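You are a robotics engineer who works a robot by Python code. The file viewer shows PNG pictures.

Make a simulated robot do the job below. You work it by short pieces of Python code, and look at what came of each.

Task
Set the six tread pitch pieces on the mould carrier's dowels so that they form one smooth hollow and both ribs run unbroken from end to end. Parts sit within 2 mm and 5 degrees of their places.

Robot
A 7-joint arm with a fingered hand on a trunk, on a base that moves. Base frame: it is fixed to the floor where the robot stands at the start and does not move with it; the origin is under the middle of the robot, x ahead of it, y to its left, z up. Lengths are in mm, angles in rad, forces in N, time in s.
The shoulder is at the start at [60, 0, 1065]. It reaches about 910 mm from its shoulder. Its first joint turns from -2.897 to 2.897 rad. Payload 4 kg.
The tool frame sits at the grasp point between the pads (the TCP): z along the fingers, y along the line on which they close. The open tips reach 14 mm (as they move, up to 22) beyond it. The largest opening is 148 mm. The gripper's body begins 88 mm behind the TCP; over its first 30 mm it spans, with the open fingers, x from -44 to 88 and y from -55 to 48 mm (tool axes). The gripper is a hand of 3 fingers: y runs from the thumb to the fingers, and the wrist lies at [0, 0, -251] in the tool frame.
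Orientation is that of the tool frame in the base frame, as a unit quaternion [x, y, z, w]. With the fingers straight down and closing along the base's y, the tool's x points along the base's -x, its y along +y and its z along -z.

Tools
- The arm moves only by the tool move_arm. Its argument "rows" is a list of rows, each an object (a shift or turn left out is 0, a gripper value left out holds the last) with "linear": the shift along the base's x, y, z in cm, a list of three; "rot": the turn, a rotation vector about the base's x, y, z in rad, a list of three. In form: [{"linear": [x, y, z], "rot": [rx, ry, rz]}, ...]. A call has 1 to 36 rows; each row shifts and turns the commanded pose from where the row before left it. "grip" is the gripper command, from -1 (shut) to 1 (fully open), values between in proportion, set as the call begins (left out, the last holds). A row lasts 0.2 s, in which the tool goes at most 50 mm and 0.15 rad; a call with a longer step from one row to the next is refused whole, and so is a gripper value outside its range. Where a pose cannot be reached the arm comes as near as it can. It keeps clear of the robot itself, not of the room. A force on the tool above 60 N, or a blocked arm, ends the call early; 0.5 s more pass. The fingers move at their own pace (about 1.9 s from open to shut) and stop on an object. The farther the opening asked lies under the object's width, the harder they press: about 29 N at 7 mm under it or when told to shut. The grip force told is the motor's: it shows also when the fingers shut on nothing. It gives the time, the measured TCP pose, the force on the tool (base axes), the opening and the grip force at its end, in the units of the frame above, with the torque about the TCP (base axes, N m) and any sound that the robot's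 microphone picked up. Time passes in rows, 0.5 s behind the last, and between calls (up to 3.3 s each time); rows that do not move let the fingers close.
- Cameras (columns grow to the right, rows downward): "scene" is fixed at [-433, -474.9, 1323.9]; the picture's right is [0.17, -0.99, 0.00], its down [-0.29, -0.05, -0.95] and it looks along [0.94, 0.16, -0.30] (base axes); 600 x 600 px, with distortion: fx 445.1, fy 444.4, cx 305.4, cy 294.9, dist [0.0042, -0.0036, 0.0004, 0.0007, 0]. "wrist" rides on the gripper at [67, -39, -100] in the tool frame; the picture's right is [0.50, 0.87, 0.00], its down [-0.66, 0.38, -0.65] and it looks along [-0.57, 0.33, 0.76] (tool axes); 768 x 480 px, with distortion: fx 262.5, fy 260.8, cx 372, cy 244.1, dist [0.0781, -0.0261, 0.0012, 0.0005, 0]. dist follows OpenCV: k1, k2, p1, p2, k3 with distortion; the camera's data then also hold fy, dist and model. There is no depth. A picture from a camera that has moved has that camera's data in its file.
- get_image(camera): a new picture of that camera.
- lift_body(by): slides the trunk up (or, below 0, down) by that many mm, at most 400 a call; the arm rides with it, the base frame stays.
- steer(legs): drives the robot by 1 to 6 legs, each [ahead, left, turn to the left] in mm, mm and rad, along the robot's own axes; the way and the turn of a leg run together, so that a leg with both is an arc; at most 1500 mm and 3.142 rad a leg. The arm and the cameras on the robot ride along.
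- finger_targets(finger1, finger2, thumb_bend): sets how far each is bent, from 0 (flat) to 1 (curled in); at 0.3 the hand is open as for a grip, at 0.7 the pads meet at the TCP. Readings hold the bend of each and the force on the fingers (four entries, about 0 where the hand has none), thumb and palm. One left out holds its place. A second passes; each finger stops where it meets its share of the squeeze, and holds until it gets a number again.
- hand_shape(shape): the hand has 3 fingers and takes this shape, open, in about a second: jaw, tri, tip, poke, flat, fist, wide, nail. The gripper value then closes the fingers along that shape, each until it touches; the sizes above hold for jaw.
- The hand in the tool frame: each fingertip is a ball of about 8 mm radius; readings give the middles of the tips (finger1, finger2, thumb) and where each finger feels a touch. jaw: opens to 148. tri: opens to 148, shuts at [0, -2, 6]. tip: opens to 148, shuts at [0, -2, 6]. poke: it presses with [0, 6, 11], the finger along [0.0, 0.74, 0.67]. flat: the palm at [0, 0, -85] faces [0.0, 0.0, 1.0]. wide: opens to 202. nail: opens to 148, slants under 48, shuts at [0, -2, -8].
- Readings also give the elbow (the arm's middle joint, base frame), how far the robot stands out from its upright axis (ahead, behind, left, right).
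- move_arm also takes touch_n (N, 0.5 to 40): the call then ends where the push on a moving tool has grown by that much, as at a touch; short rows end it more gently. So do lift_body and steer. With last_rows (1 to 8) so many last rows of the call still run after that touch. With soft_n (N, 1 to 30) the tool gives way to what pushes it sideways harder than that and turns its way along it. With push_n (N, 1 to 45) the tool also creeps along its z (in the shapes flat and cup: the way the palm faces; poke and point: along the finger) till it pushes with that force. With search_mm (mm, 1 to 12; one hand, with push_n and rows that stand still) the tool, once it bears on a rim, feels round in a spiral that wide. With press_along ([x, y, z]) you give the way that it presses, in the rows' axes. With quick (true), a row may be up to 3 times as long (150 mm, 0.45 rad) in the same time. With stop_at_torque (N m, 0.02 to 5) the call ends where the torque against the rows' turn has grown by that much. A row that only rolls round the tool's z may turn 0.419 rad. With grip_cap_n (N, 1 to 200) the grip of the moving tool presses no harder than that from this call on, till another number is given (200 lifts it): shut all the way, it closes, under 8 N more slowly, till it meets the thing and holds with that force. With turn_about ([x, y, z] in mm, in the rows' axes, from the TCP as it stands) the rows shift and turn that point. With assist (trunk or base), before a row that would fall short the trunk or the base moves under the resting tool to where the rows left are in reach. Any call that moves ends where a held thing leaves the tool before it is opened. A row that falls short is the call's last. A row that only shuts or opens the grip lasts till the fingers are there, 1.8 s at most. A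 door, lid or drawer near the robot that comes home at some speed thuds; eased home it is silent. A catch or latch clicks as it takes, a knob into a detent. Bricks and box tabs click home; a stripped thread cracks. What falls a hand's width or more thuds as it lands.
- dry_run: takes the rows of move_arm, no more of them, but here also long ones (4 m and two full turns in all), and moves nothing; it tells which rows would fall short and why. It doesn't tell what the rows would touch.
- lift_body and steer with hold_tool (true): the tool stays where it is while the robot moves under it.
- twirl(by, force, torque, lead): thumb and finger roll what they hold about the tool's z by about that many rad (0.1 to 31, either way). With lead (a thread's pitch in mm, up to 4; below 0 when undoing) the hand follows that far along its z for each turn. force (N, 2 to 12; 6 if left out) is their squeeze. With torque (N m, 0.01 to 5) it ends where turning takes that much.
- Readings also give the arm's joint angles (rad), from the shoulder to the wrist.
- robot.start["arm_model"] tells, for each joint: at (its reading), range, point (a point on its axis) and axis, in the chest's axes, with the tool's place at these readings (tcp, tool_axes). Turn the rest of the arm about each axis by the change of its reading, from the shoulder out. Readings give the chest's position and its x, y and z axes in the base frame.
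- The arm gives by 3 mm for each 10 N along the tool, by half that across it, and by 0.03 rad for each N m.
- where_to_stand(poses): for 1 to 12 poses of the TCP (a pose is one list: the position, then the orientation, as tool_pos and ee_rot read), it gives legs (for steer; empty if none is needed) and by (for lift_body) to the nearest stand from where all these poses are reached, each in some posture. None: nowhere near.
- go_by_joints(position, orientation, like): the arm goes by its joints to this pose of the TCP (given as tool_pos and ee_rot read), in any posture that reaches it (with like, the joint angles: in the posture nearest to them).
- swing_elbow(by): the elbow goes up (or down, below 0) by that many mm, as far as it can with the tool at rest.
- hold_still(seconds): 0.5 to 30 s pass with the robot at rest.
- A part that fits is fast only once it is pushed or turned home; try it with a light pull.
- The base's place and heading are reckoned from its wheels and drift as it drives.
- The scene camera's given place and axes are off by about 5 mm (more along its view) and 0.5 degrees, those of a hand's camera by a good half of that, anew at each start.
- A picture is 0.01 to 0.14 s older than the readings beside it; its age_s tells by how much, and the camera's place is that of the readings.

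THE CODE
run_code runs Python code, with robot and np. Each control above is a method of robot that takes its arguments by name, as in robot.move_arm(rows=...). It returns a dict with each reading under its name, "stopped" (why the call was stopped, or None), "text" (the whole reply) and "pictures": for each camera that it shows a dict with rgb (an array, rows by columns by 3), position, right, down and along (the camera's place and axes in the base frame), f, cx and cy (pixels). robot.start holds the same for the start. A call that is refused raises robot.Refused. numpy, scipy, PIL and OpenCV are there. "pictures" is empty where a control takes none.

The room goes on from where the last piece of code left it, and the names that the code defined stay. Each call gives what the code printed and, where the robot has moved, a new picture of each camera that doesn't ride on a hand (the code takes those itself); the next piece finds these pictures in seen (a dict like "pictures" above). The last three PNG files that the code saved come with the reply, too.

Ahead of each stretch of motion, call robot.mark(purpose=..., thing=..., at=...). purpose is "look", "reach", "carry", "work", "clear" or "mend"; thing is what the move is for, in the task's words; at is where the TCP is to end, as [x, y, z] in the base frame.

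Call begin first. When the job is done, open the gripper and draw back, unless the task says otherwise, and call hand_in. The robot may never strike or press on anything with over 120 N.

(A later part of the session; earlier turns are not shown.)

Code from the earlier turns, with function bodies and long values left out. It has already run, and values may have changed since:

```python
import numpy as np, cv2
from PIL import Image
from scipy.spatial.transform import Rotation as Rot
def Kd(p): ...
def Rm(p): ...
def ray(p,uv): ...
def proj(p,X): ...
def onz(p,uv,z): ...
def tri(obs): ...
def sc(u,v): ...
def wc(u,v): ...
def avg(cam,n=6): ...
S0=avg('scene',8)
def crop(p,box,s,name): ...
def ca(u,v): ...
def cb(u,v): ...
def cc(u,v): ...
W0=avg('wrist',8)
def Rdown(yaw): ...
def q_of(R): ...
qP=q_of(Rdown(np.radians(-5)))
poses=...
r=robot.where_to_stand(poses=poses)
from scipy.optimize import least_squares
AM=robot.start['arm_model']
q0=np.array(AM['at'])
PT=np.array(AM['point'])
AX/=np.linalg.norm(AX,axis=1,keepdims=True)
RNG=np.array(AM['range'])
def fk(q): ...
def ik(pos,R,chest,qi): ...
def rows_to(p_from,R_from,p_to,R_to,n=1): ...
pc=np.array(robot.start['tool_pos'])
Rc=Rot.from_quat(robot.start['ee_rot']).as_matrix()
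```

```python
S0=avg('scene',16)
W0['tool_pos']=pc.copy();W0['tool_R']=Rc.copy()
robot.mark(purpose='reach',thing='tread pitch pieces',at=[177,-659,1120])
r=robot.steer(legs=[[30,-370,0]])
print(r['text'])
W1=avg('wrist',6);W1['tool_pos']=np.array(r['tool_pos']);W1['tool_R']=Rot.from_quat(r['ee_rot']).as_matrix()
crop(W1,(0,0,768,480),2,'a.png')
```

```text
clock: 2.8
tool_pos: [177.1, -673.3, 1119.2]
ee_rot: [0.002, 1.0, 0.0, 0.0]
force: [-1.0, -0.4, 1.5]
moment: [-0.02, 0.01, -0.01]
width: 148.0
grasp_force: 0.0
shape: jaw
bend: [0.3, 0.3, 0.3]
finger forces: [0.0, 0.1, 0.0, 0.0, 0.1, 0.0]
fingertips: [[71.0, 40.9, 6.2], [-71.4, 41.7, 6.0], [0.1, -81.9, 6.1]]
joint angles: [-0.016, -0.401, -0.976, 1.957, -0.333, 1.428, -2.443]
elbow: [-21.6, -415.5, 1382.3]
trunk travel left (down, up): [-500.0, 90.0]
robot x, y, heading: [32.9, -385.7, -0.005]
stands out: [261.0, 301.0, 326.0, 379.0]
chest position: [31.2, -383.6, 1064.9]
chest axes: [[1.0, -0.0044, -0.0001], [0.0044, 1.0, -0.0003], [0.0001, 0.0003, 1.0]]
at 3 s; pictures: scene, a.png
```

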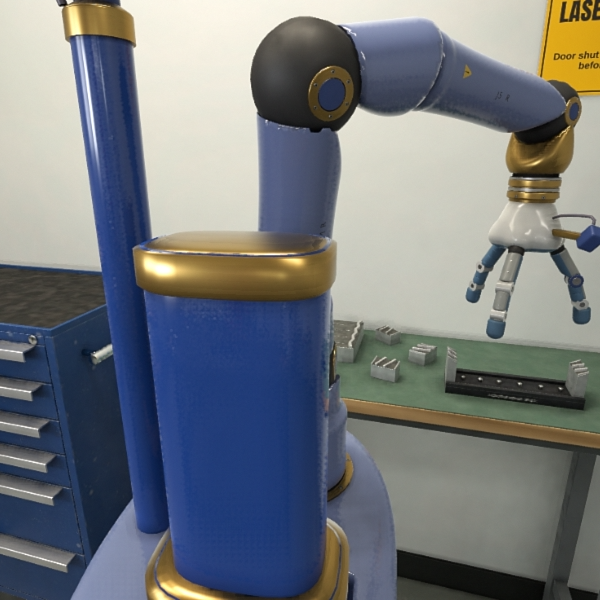

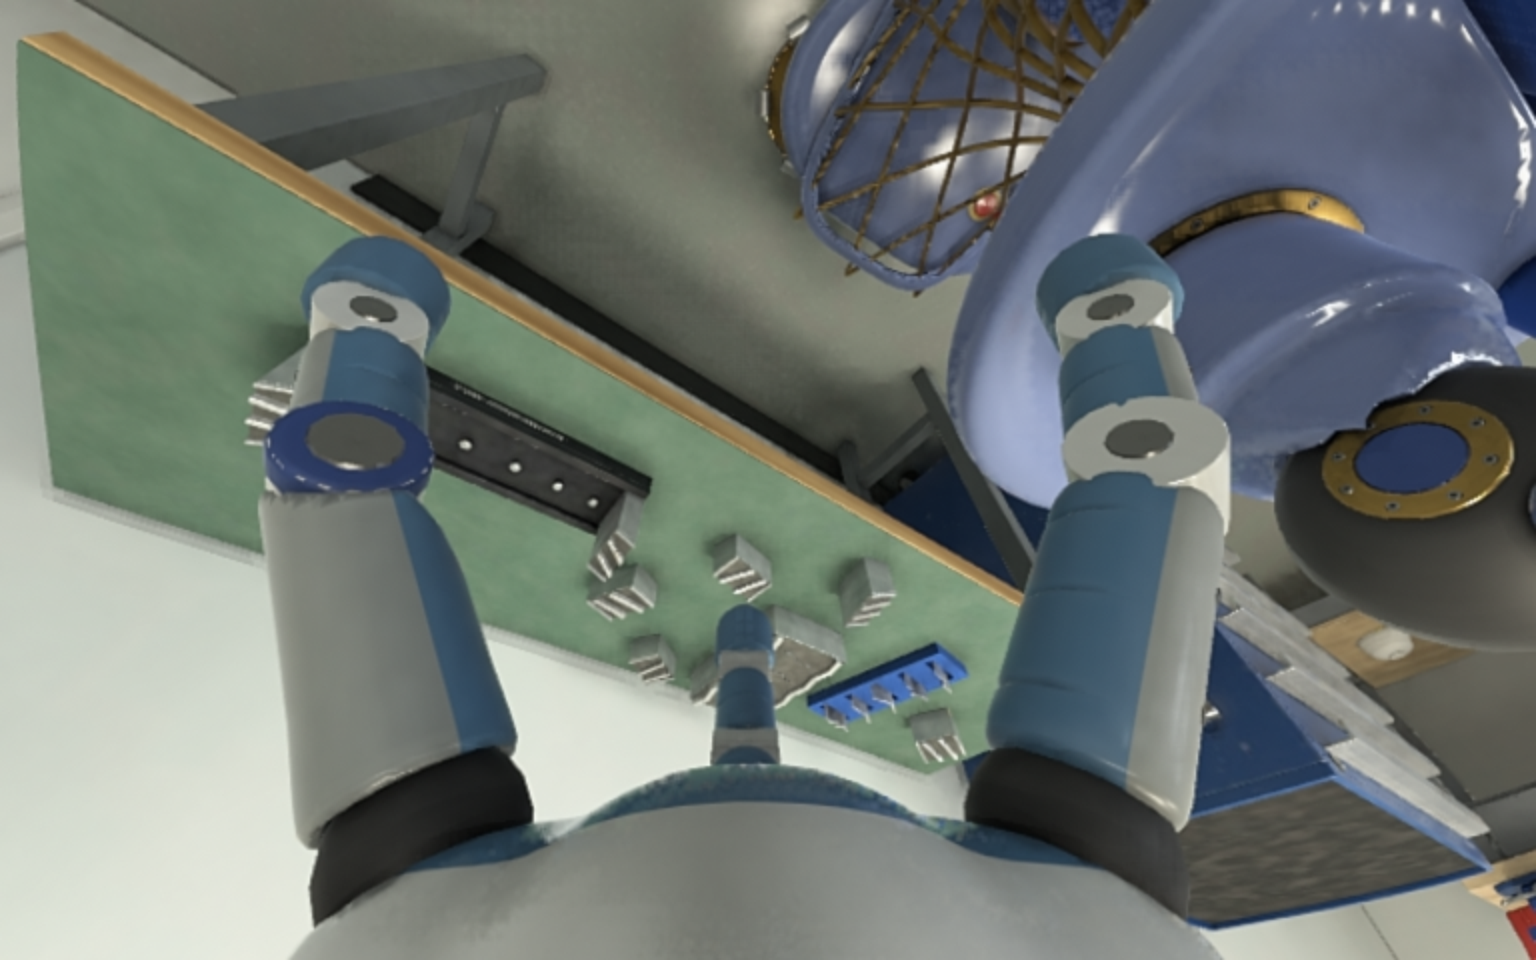

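```python
crop(W1,(200,170,460,350),6,'a.png')
dS=[ca(343,376),ca(495,395),ca(665,415),ca(852,438),ca(1042,460),ca(1220,482)]
dW=[wc(593,503),wc(557,486),wc(515,467),wc(465,444)]
for a,b in zip(dS,dW): print(tri([(S0,a),(W1,b)]))
print(tri([(S0,ca(183,517)),(W1,wc(651,478))]))
print(onz(S0,[ca(205,103)],950),onz(S0,[ca(1400,220)],950))
```

```text
(array([ 452.86821605, -664.69417706,  876.67209844]), [array([3.6, 3. ]), array([2.7, 4.4])])
(array([ 446.05645992, -697.52281664,  878.87498246]), [array([4. , 2.8]), array([3.2, 4.5])])
(array([ 438.40608188, -732.69464886,  882.0220957 ]), [array([4.2, 2.4]), array([3.7, 4.3])])
(array([ 429.85412263, -770.31929872,  885.32618663]), [array([4.6, 1.9]), array([4.5, 4.3])])
(array([ 419.90476548, -626.76413972,  854.01026592]), [array([3.7, 3.2]), array([2.5, 4.5])])
[[ 451.19053963 -619.57902696  950.        ]] [[ 431.10686046 -863.75179189  950.        ]]
at 3 s; pictures: a.png
```

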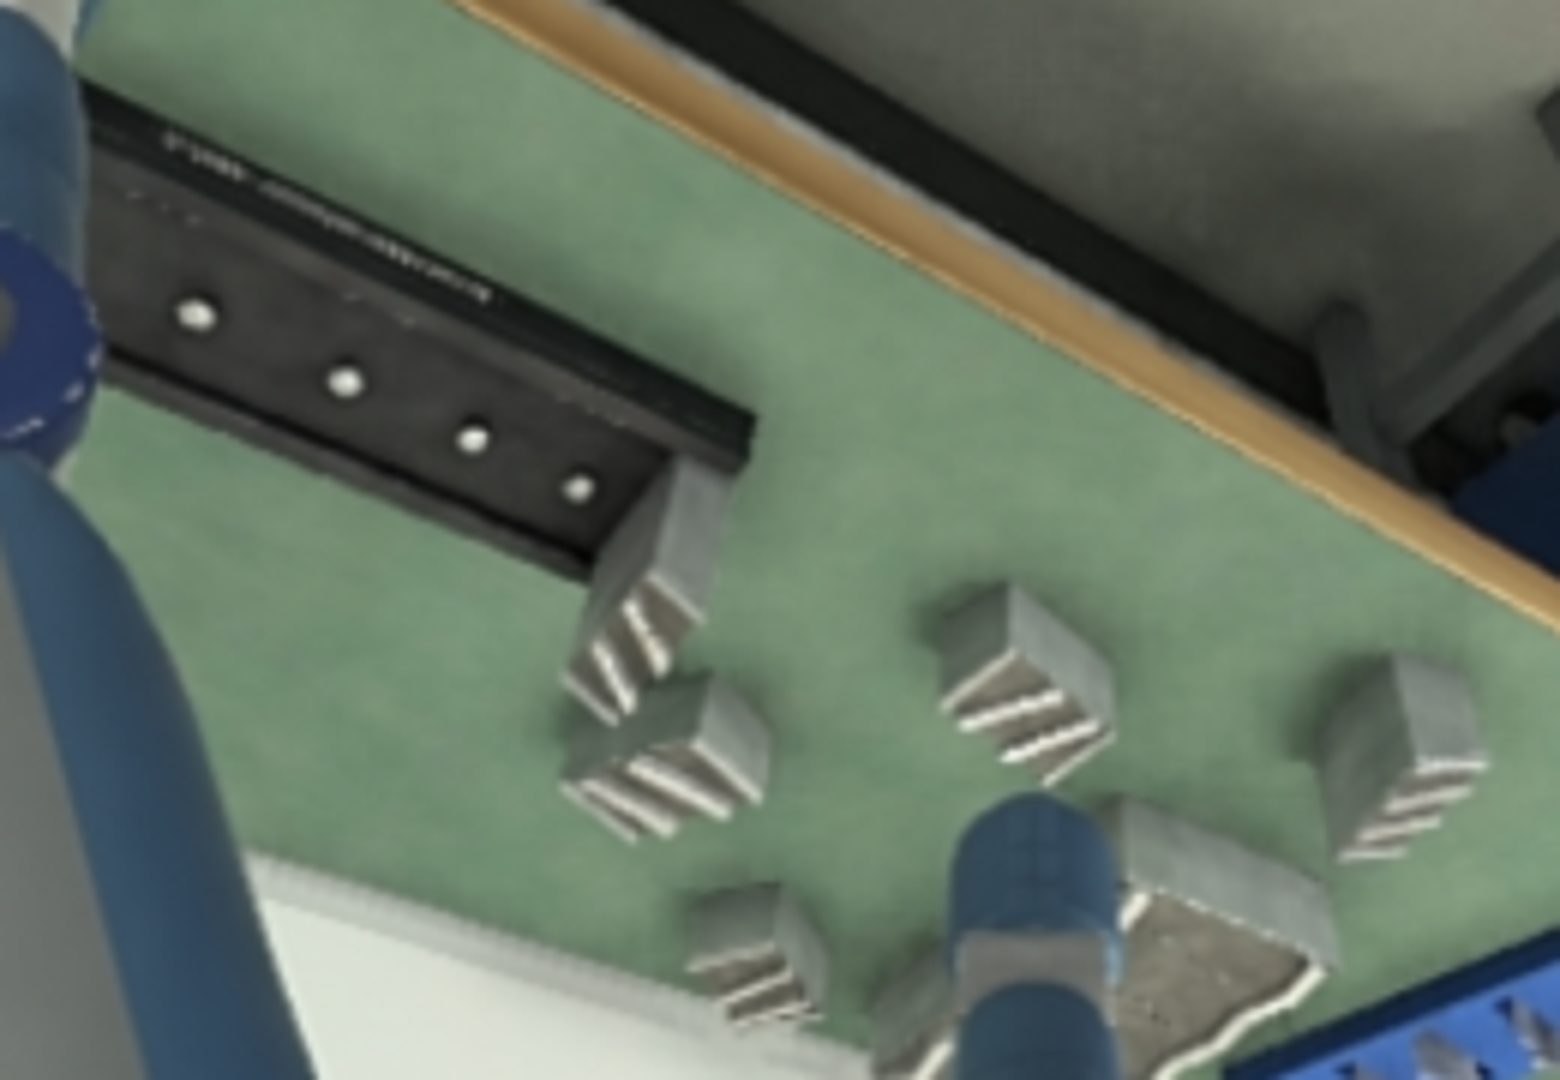

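```python
CAMP=np.array([67,-39,-100.])
CAMR=W1['tool_R'].T@Rm(W1)
print(W1['tool_R'].T@(W1['position']-W1['tool_pos']),CAMR.round(4))
print(W0['tool_R'].T@(W0['position']-W0['tool_pos']),(W0['tool_R'].T@Rm(W0)).round(4))
def vcam(pos,R):
    q={k:W1[k] for k in ('f','fy','cx','cy','dist')}
    q['position']=np.array(pos)+R@CAMP;M=R@CAMR
    q['right'],q['down'],q['along']=M[:,0],M[:,1],M[:,2];return q
def box(c,yaw,l,w,z0,z1):
    u=np.array([np.cos(yaw),np.sin(yaw),0]);v=np.array([-u[1],u[0],0]);c=np.array([c[0],c[1],0.])
    return np.array([c+u*a*l/2+v*b*w/2+[0,0,z] for z in (z0,z1) for a,b in ((-1,-1),(1,-1),(1,1),(-1,1))])
ED=[(0,1),(1,2),(2,3),(3,0),(4,5),(5,6),(6,7),(7,4),(0,4),(1,5),(2,6),(3,7)]
d=np.radians
rough=[box((445,-752),d(-5),72,254,862,882),box((455,-636),d(-5),56,20,876,945),box((435,-868),d(-5),56,20,876,945),
 box((435,-378),d(5),56,28,862,915),box((474,-503),d(-110),56,35,862,900),box((578,-590),d(-33),58,42,862,895),box((680,-510),d(47),56,38,862,892),
 box((548,0),d(48),58,40,862,900),box((643,-86),d(-33),56,40,862,915)]
def preview(pos,R,name,boxes=rough):
    q=vcam(pos,R);im=W1['rgb'].copy()//2
    for B in boxes:
        if ((B-q['position'])@q['along']).min()<30: continue
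        c=(B-q['position'])@Rm(q)
        if (np.abs(c[:,:2]/c[:,2:]).max())>1.8: continue
        uv=proj(q,B)
        for a,b in ED: cv2.line(im,tuple(uv[a].astype(int)),tuple(uv[b].astype(int)),(255,255,0),1)
    Image.fromarray(im).save(name)
preview([475,-800,1010],Rdown(d(55)),'a.png')
preview([530,-590,1010],Rdown(d(55)),'b.png')
preview([520,-560,1010],Rdown(d(35)),'c.png')
```

```text
[ 67.94665581 -38.47209331 -99.7       ] [[ 0.4986 -0.6571 -0.5653]
 [ 0.8668  0.3772  0.3261]
 [-0.001  -0.6526  0.7577]]
[  66.32440923  -37.833182   -100.15759123] [[ 0.5028 -0.6562 -0.5626]
 [ 0.8644  0.3791  0.3302]
 [-0.0034 -0.6524  0.7579]]
at 3 s; pictures: a.png, b.png, c.png
```

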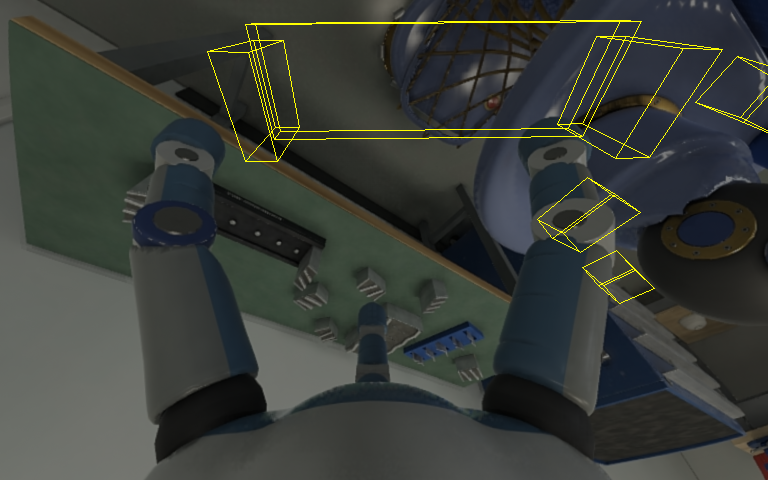

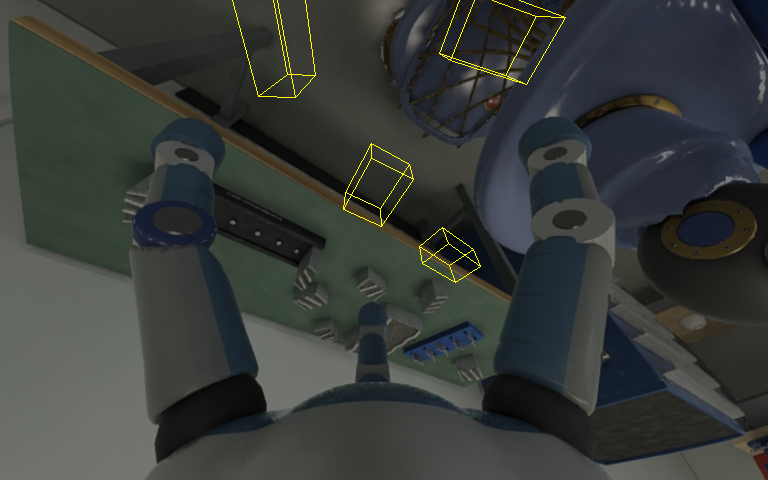

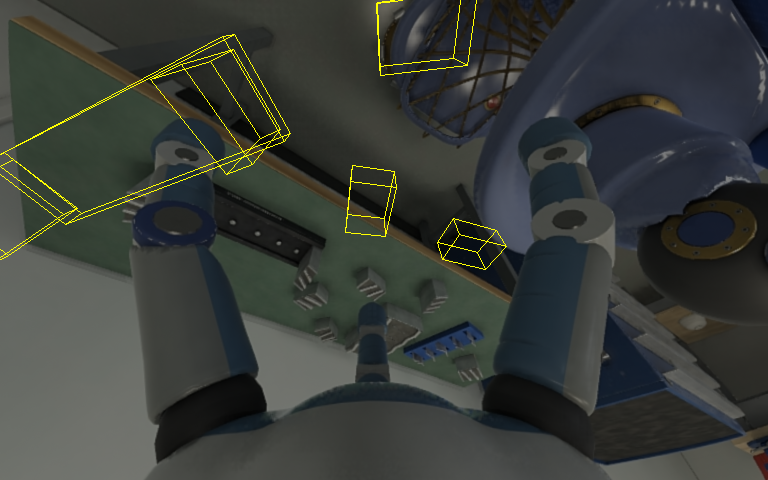

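```python
from scipy.spatial.transform import Slerp
from scipy.interpolate import CubicSpline, PchipInterpolator
ST={'pos':np.array(r['tool_pos']),'R':Rot.from_quat(r['ee_rot']).as_matrix(),'last':r}
LOG=[]
def upd(r):
    ST['pos']=np.array(r['tool_pos']);ST['R']=Rot.from_quat(r['ee_rot']).as_matrix();ST['last']=r;LOG.append(r['text']);return r
def yaw_of(R): return np.arctan2(R[1,1],R[0,1])
def brief(r):
    R=Rot.from_quat(r['ee_rot']).as_matrix()
    print('t',r['clock'],'pos',r['tool_pos'],'yaw %.2f'%np.degrees(yaw_of(R)),'zaxis',R[:,2].round(3),'F',r['force'],'M',r['moment'],'stopped',r['stopped'])
    print('   bend',r['bend'],'ff',r['finger forces'],'tips',r['fingertips'],'q',r['joint angles'],'chest',r['chest position'])
def path_rows(pts,R1,dyaw=None,vmax=40,wmax=0.13,rot_span=(0,1),p0=None,R0=None,round_mm=30):
    # polyline with rounded corners, eased speed; the turn is spread over rot_span of the way
    p0=ST['pos'] if p0 is None else p0; R0=ST['R'] if R0 is None else R0
    P=[np.array(p0,float)]+[np.array(x,float) for x in pts]
    dense=[P[0]]
    for i in range(1,len(P)-1):
        a,b,c=P[i-1],P[i],P[i+1]
        ra=min(round_mm,np.linalg.norm(b-a)/2);rc=min(round_mm,np.linalg.norm(c-b)/2)
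        s=b+(a-b)/np.linalg.norm(a-b)*ra;e=b+(c-b)/np.linalg.norm(c-b)*rc
        dense+=[(1-t)**2*s+2*t*(1-t)*b+t*t*e for t in np.linspace(0,1,12)]
    dense.append(P[-1]);dense=np.array(dense)
    L=np.r_[0,np.cumsum(np.linalg.norm(np.diff(dense,axis=0),axis=1)+1e-9)]
    if dyaw is None: dyaw=(yaw_of(R1)-yaw_of(R0)+np.pi)%(2*np.pi)-np.pi
    res=Rot.from_matrix(Rot.from_rotvec([0,0,-dyaw]).as_matrix()@R1@R0.T).as_rotvec()
    for n in range(1,80):
        t=np.linspace(0,1,n+1);s=0.45*t+0.55*(3*t*t-2*t**3)
        X=np.stack([np.interp(s*L[-1],L,dense[:,k]) for k in range(3)],1)
        a=np.clip((s-rot_span[0])/(rot_span[1]-rot_span[0]),0,1)
        Rs=[Rot.from_rotvec([0,0,dyaw*k])*Rot.from_rotvec(res*k) for k in a]
        dv=np.diff(X,axis=0);dr=np.array([(Rs[i+1]*Rs[i].inv()).as_rotvec() for i in range(n)])
        if np.linalg.norm(dv,axis=1).max()<=vmax and np.linalg.norm(dr,axis=1).max()<=wmax: break
    return [{'linear':(dv[i]/10).round(4).tolist(),'rot':dr[i].round(5).tolist()} for i in range(n)]
def go(pts,R1,dyaw=None,vmax=40,wmax=0.13,rot_span=(0,1),round_mm=30,**kw):
    rows=path_rows(pts,R1,dyaw,vmax,wmax,rot_span,round_mm=round_mm)
    assert len(rows)<=36,len(rows)
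    r=upd(robot.move_arm(rows=rows,**kw));brief(r);return r
VIEWS={'S0':S0,'W0':W0,'W1':W1}
def look(name,n=6):
    q=avg('wrist',n);q['tool_pos']=ST['pos'].copy();q['tool_R']=ST['R'].copy();q['q']=np.array(ST['last']['joint angles']);q['chest']=np.array(ST['last']['chest position']);q['tips']=np.array(ST['last']['fingertips']);VIEWS[name]=q
    Rt=Rm(q)@CAMR0.T
    print(name,'tool from camera data',(q['position']-Rt@CAMP).round(1),'yaw %.2f'%np.degrees(yaw_of(Rt)),Rt[:,2].round(4))
    return q
CAMR0=Rm({'right':np.array([0.5,0.866,0]),'down':np.array([-0.6566,0.3791,-0.6525]),'along':np.array([-0.5651,0.3263,0.7578])})
rows=path_rows([[380,-770,1050],[478,-795,1010]],Rdown(d(55)))
print(len(rows),robot.dry_run(rows=rows)['text'])
robot.mark(purpose='look',thing='mould carrier',at=[478,-795,1010])
r=go([[380,-770,1050],[478,-795,1010]],Rdown(d(55)))
W2=look('W2');crop(W2,(150,0,768,260),3,'a.png')
```

```text
11 every row is in reach
fingertips at the last pose, as now bent (base frame): [[443.0, -721.0, 1005.0], [559.0, -802.0, 1005.0], [430.0, -862.0, 1005.0]]
t 5.6 pos [477.1, -795.1, 1011.5] yaw 54.98 zaxis [-0.001 -0.002 -1.   ] F [-0.2, 0.2, -0.4] M [-0.03, -0.03, -0.04] stopped None
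   bend [0.3, 0.3, 0.3] ff [0.0, 0.0, 0.0, 0.0, 0.0, 0.0] tips [[71.0, 40.9, 6.2], [-71.4, 41.7, 6.0], [0.1, -81.9, 6.1]] q [0.321, 0.881, -1.012, 1.126, 0.716, 1.473, -2.162] chest [31.0, -383.6, 1065.2]
W2 tool from camera data [ 477.1 -795.1 1010.3] yaw 55.00 [ 0.0013 -0.0036 -1.    ]
at 6 s; pictures: scene, a.png
```

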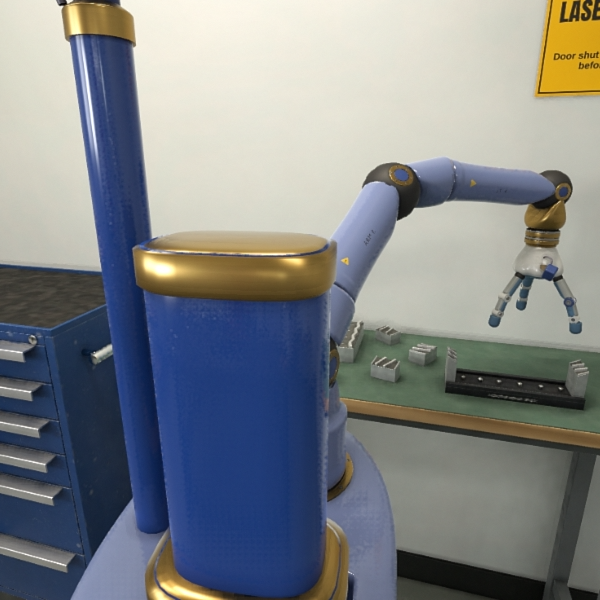

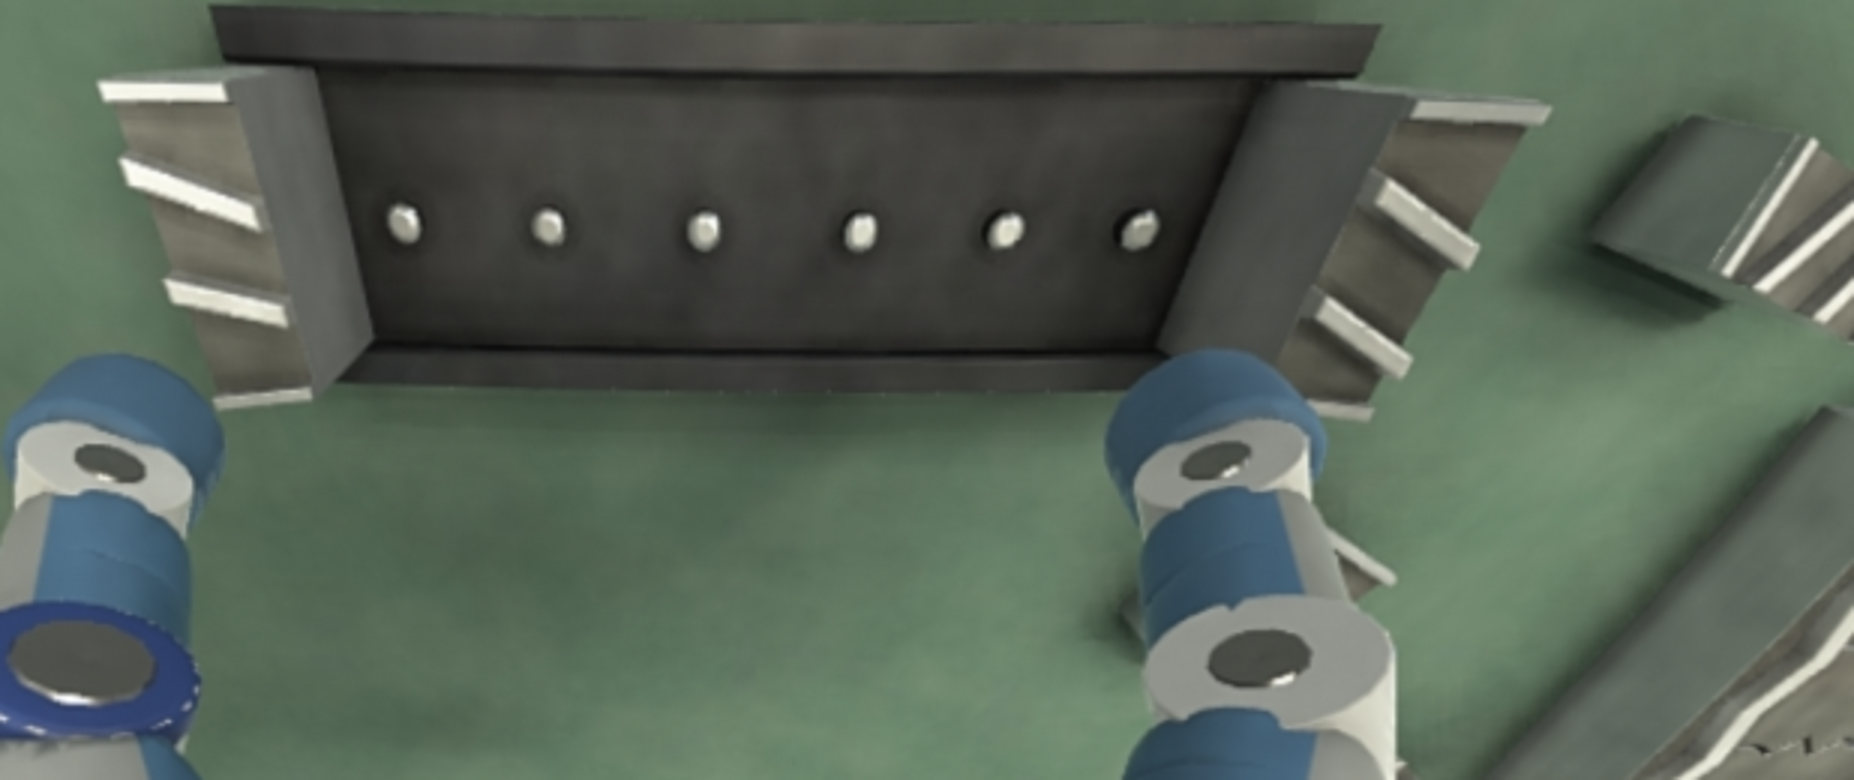

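```python
robot.mark(purpose='look',thing='tread pitch pieces',at=[505,-535,1005])
r=go([[505,-535,1005]],Rdown(d(40)))
W3=look('W3');crop(W3,(0,0,768,400),2.4,'a.png')
```

```text
t 7.9 pos [504.6, -537.3, 1001.7] yaw 40.20 zaxis [-0.003 -0.001 -1.   ] F [-0.1, -0.4, 0.5] M [0.01, 0.03, 0.01] stopped None
   bend [0.3, 0.3, 0.3] ff [0.1, 0.0, 0.1, 0.0, 0.1, 0.0] tips [[71.0, 40.9, 6.2], [-71.4, 41.7, 6.0], [0.1, -81.9, 6.1]] q [-0.55, 0.639, -1.264, 1.751, 0.641, 1.244, -1.587] chest [31.0, -383.7, 1064.7]
W3 tool from camera data [ 504.  -535.9 1001.4] yaw 40.14 [ 8.0e-04 -2.6e-03 -1.0e+00]
at 8 s; pictures: scene, a.png
```

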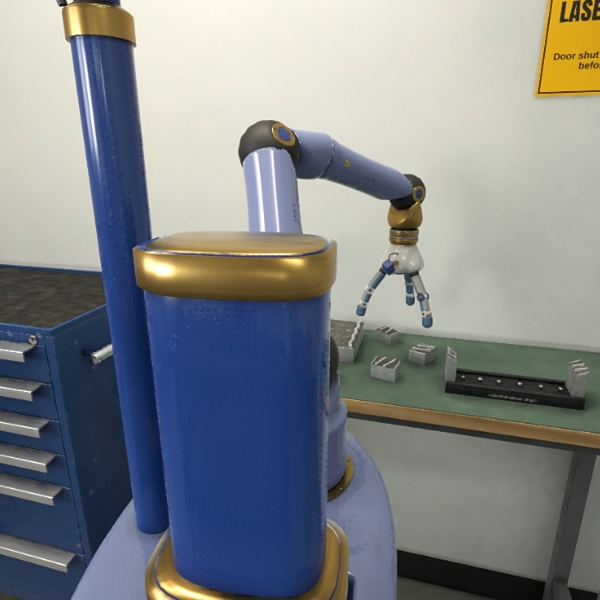

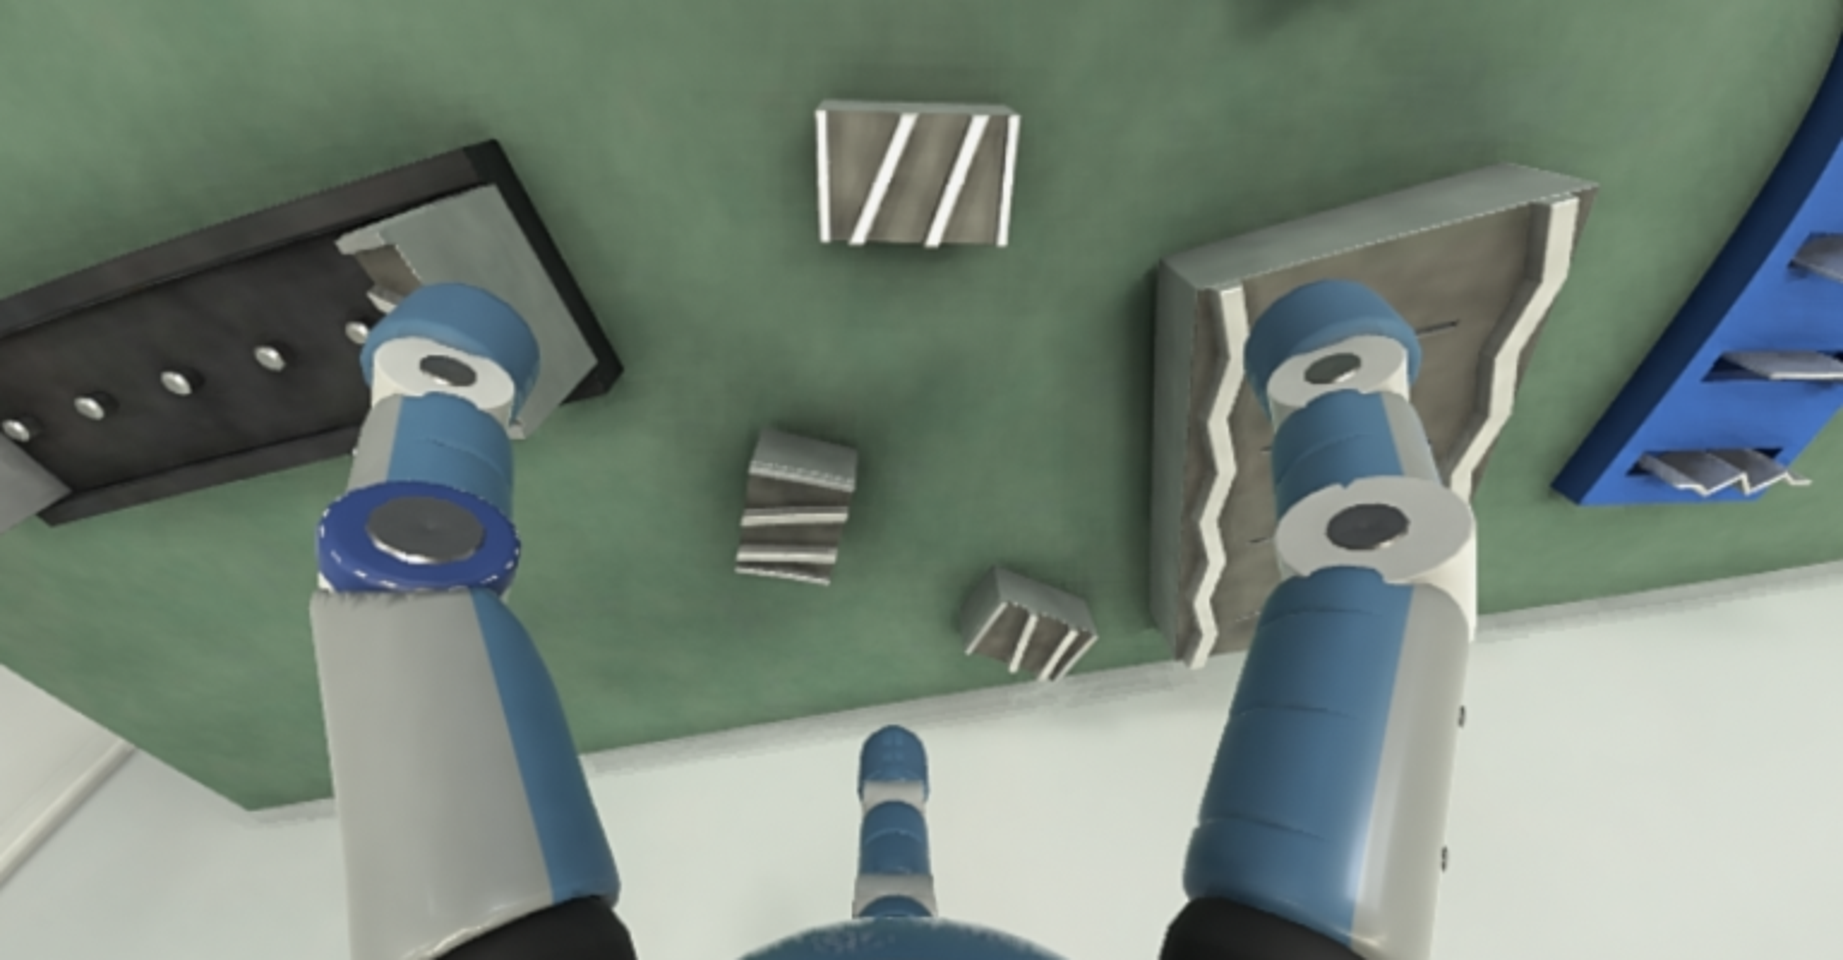

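```python
from PIL import ImageDraw
def zoom(p,box,s,name=None,step=10,lines=None,pts=None,gamma=1.0):
    a=p['rgb']
    if gamma!=1: a=(255*(a/255.)**gamma).astype(np.uint8)
    im=Image.fromarray(a).crop(box);im=im.resize((im.width*s,im.height*s),Image.BICUBIC);D=ImageDraw.Draw(im)
    T=lambda u,v:((u-box[0]+.5)*s-.5,(v-box[1]+.5)*s-.5)
    if step:
        for u in range(-(-box[0]//step)*step,box[2],step):
            x=T(u,0)[0];D.line([(x,0),(x,8)],fill=(255,255,0));D.text((x+2,8),str(u),fill=(255,255,0))
        for v in range(-(-box[1]//step)*step,box[3],step):
            y=T(0,v)[1];D.line([(0,y),(8,y)],fill=(255,255,0));D.text((10,y-4),str(v),fill=(255,255,0))
    for L in (lines or []):
        D.line([T(*x) for x in L],fill=(255,0,0))
    for x in (pts if pts is not None else []):
        a,b=T(*x);D.ellipse([a-2,b-2,a+2,b+2],outline=(255,0,255))
    if name: im.save(name)
    return im
def sheet(ims,name,cols=None):
    cols=cols or len(ims);w=max(i.width for i in ims);h=max(i.height for i in ims);rows=-(-len(ims)//cols)
    S=Image.new('RGB',(w*cols,h*rows))
    for k,i in enumerate(ims): S.paste(i,((k%cols)*w,(k//cols)*h))
    S.save(name)
sheet([zoom(W2,(170,0,310,145),6,gamma=0.7),zoom(W2,(520,0,680,145),6,gamma=0.7)],'a.png')
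sheet([zoom(W3,(330,30,435,115),8),zoom(W3,(290,165,375,250),8)],'b.png')
zoom(W3,(0,40,280,240),6,'c.png',gamma=0.7)
import os;print(os.cpu_count())
try:
    import numba;print('numba')
except Exception as e: print(e)
```

```text
2
No module named 'numba'
at 8 s; pictures: a.png, b.png, c.png
```

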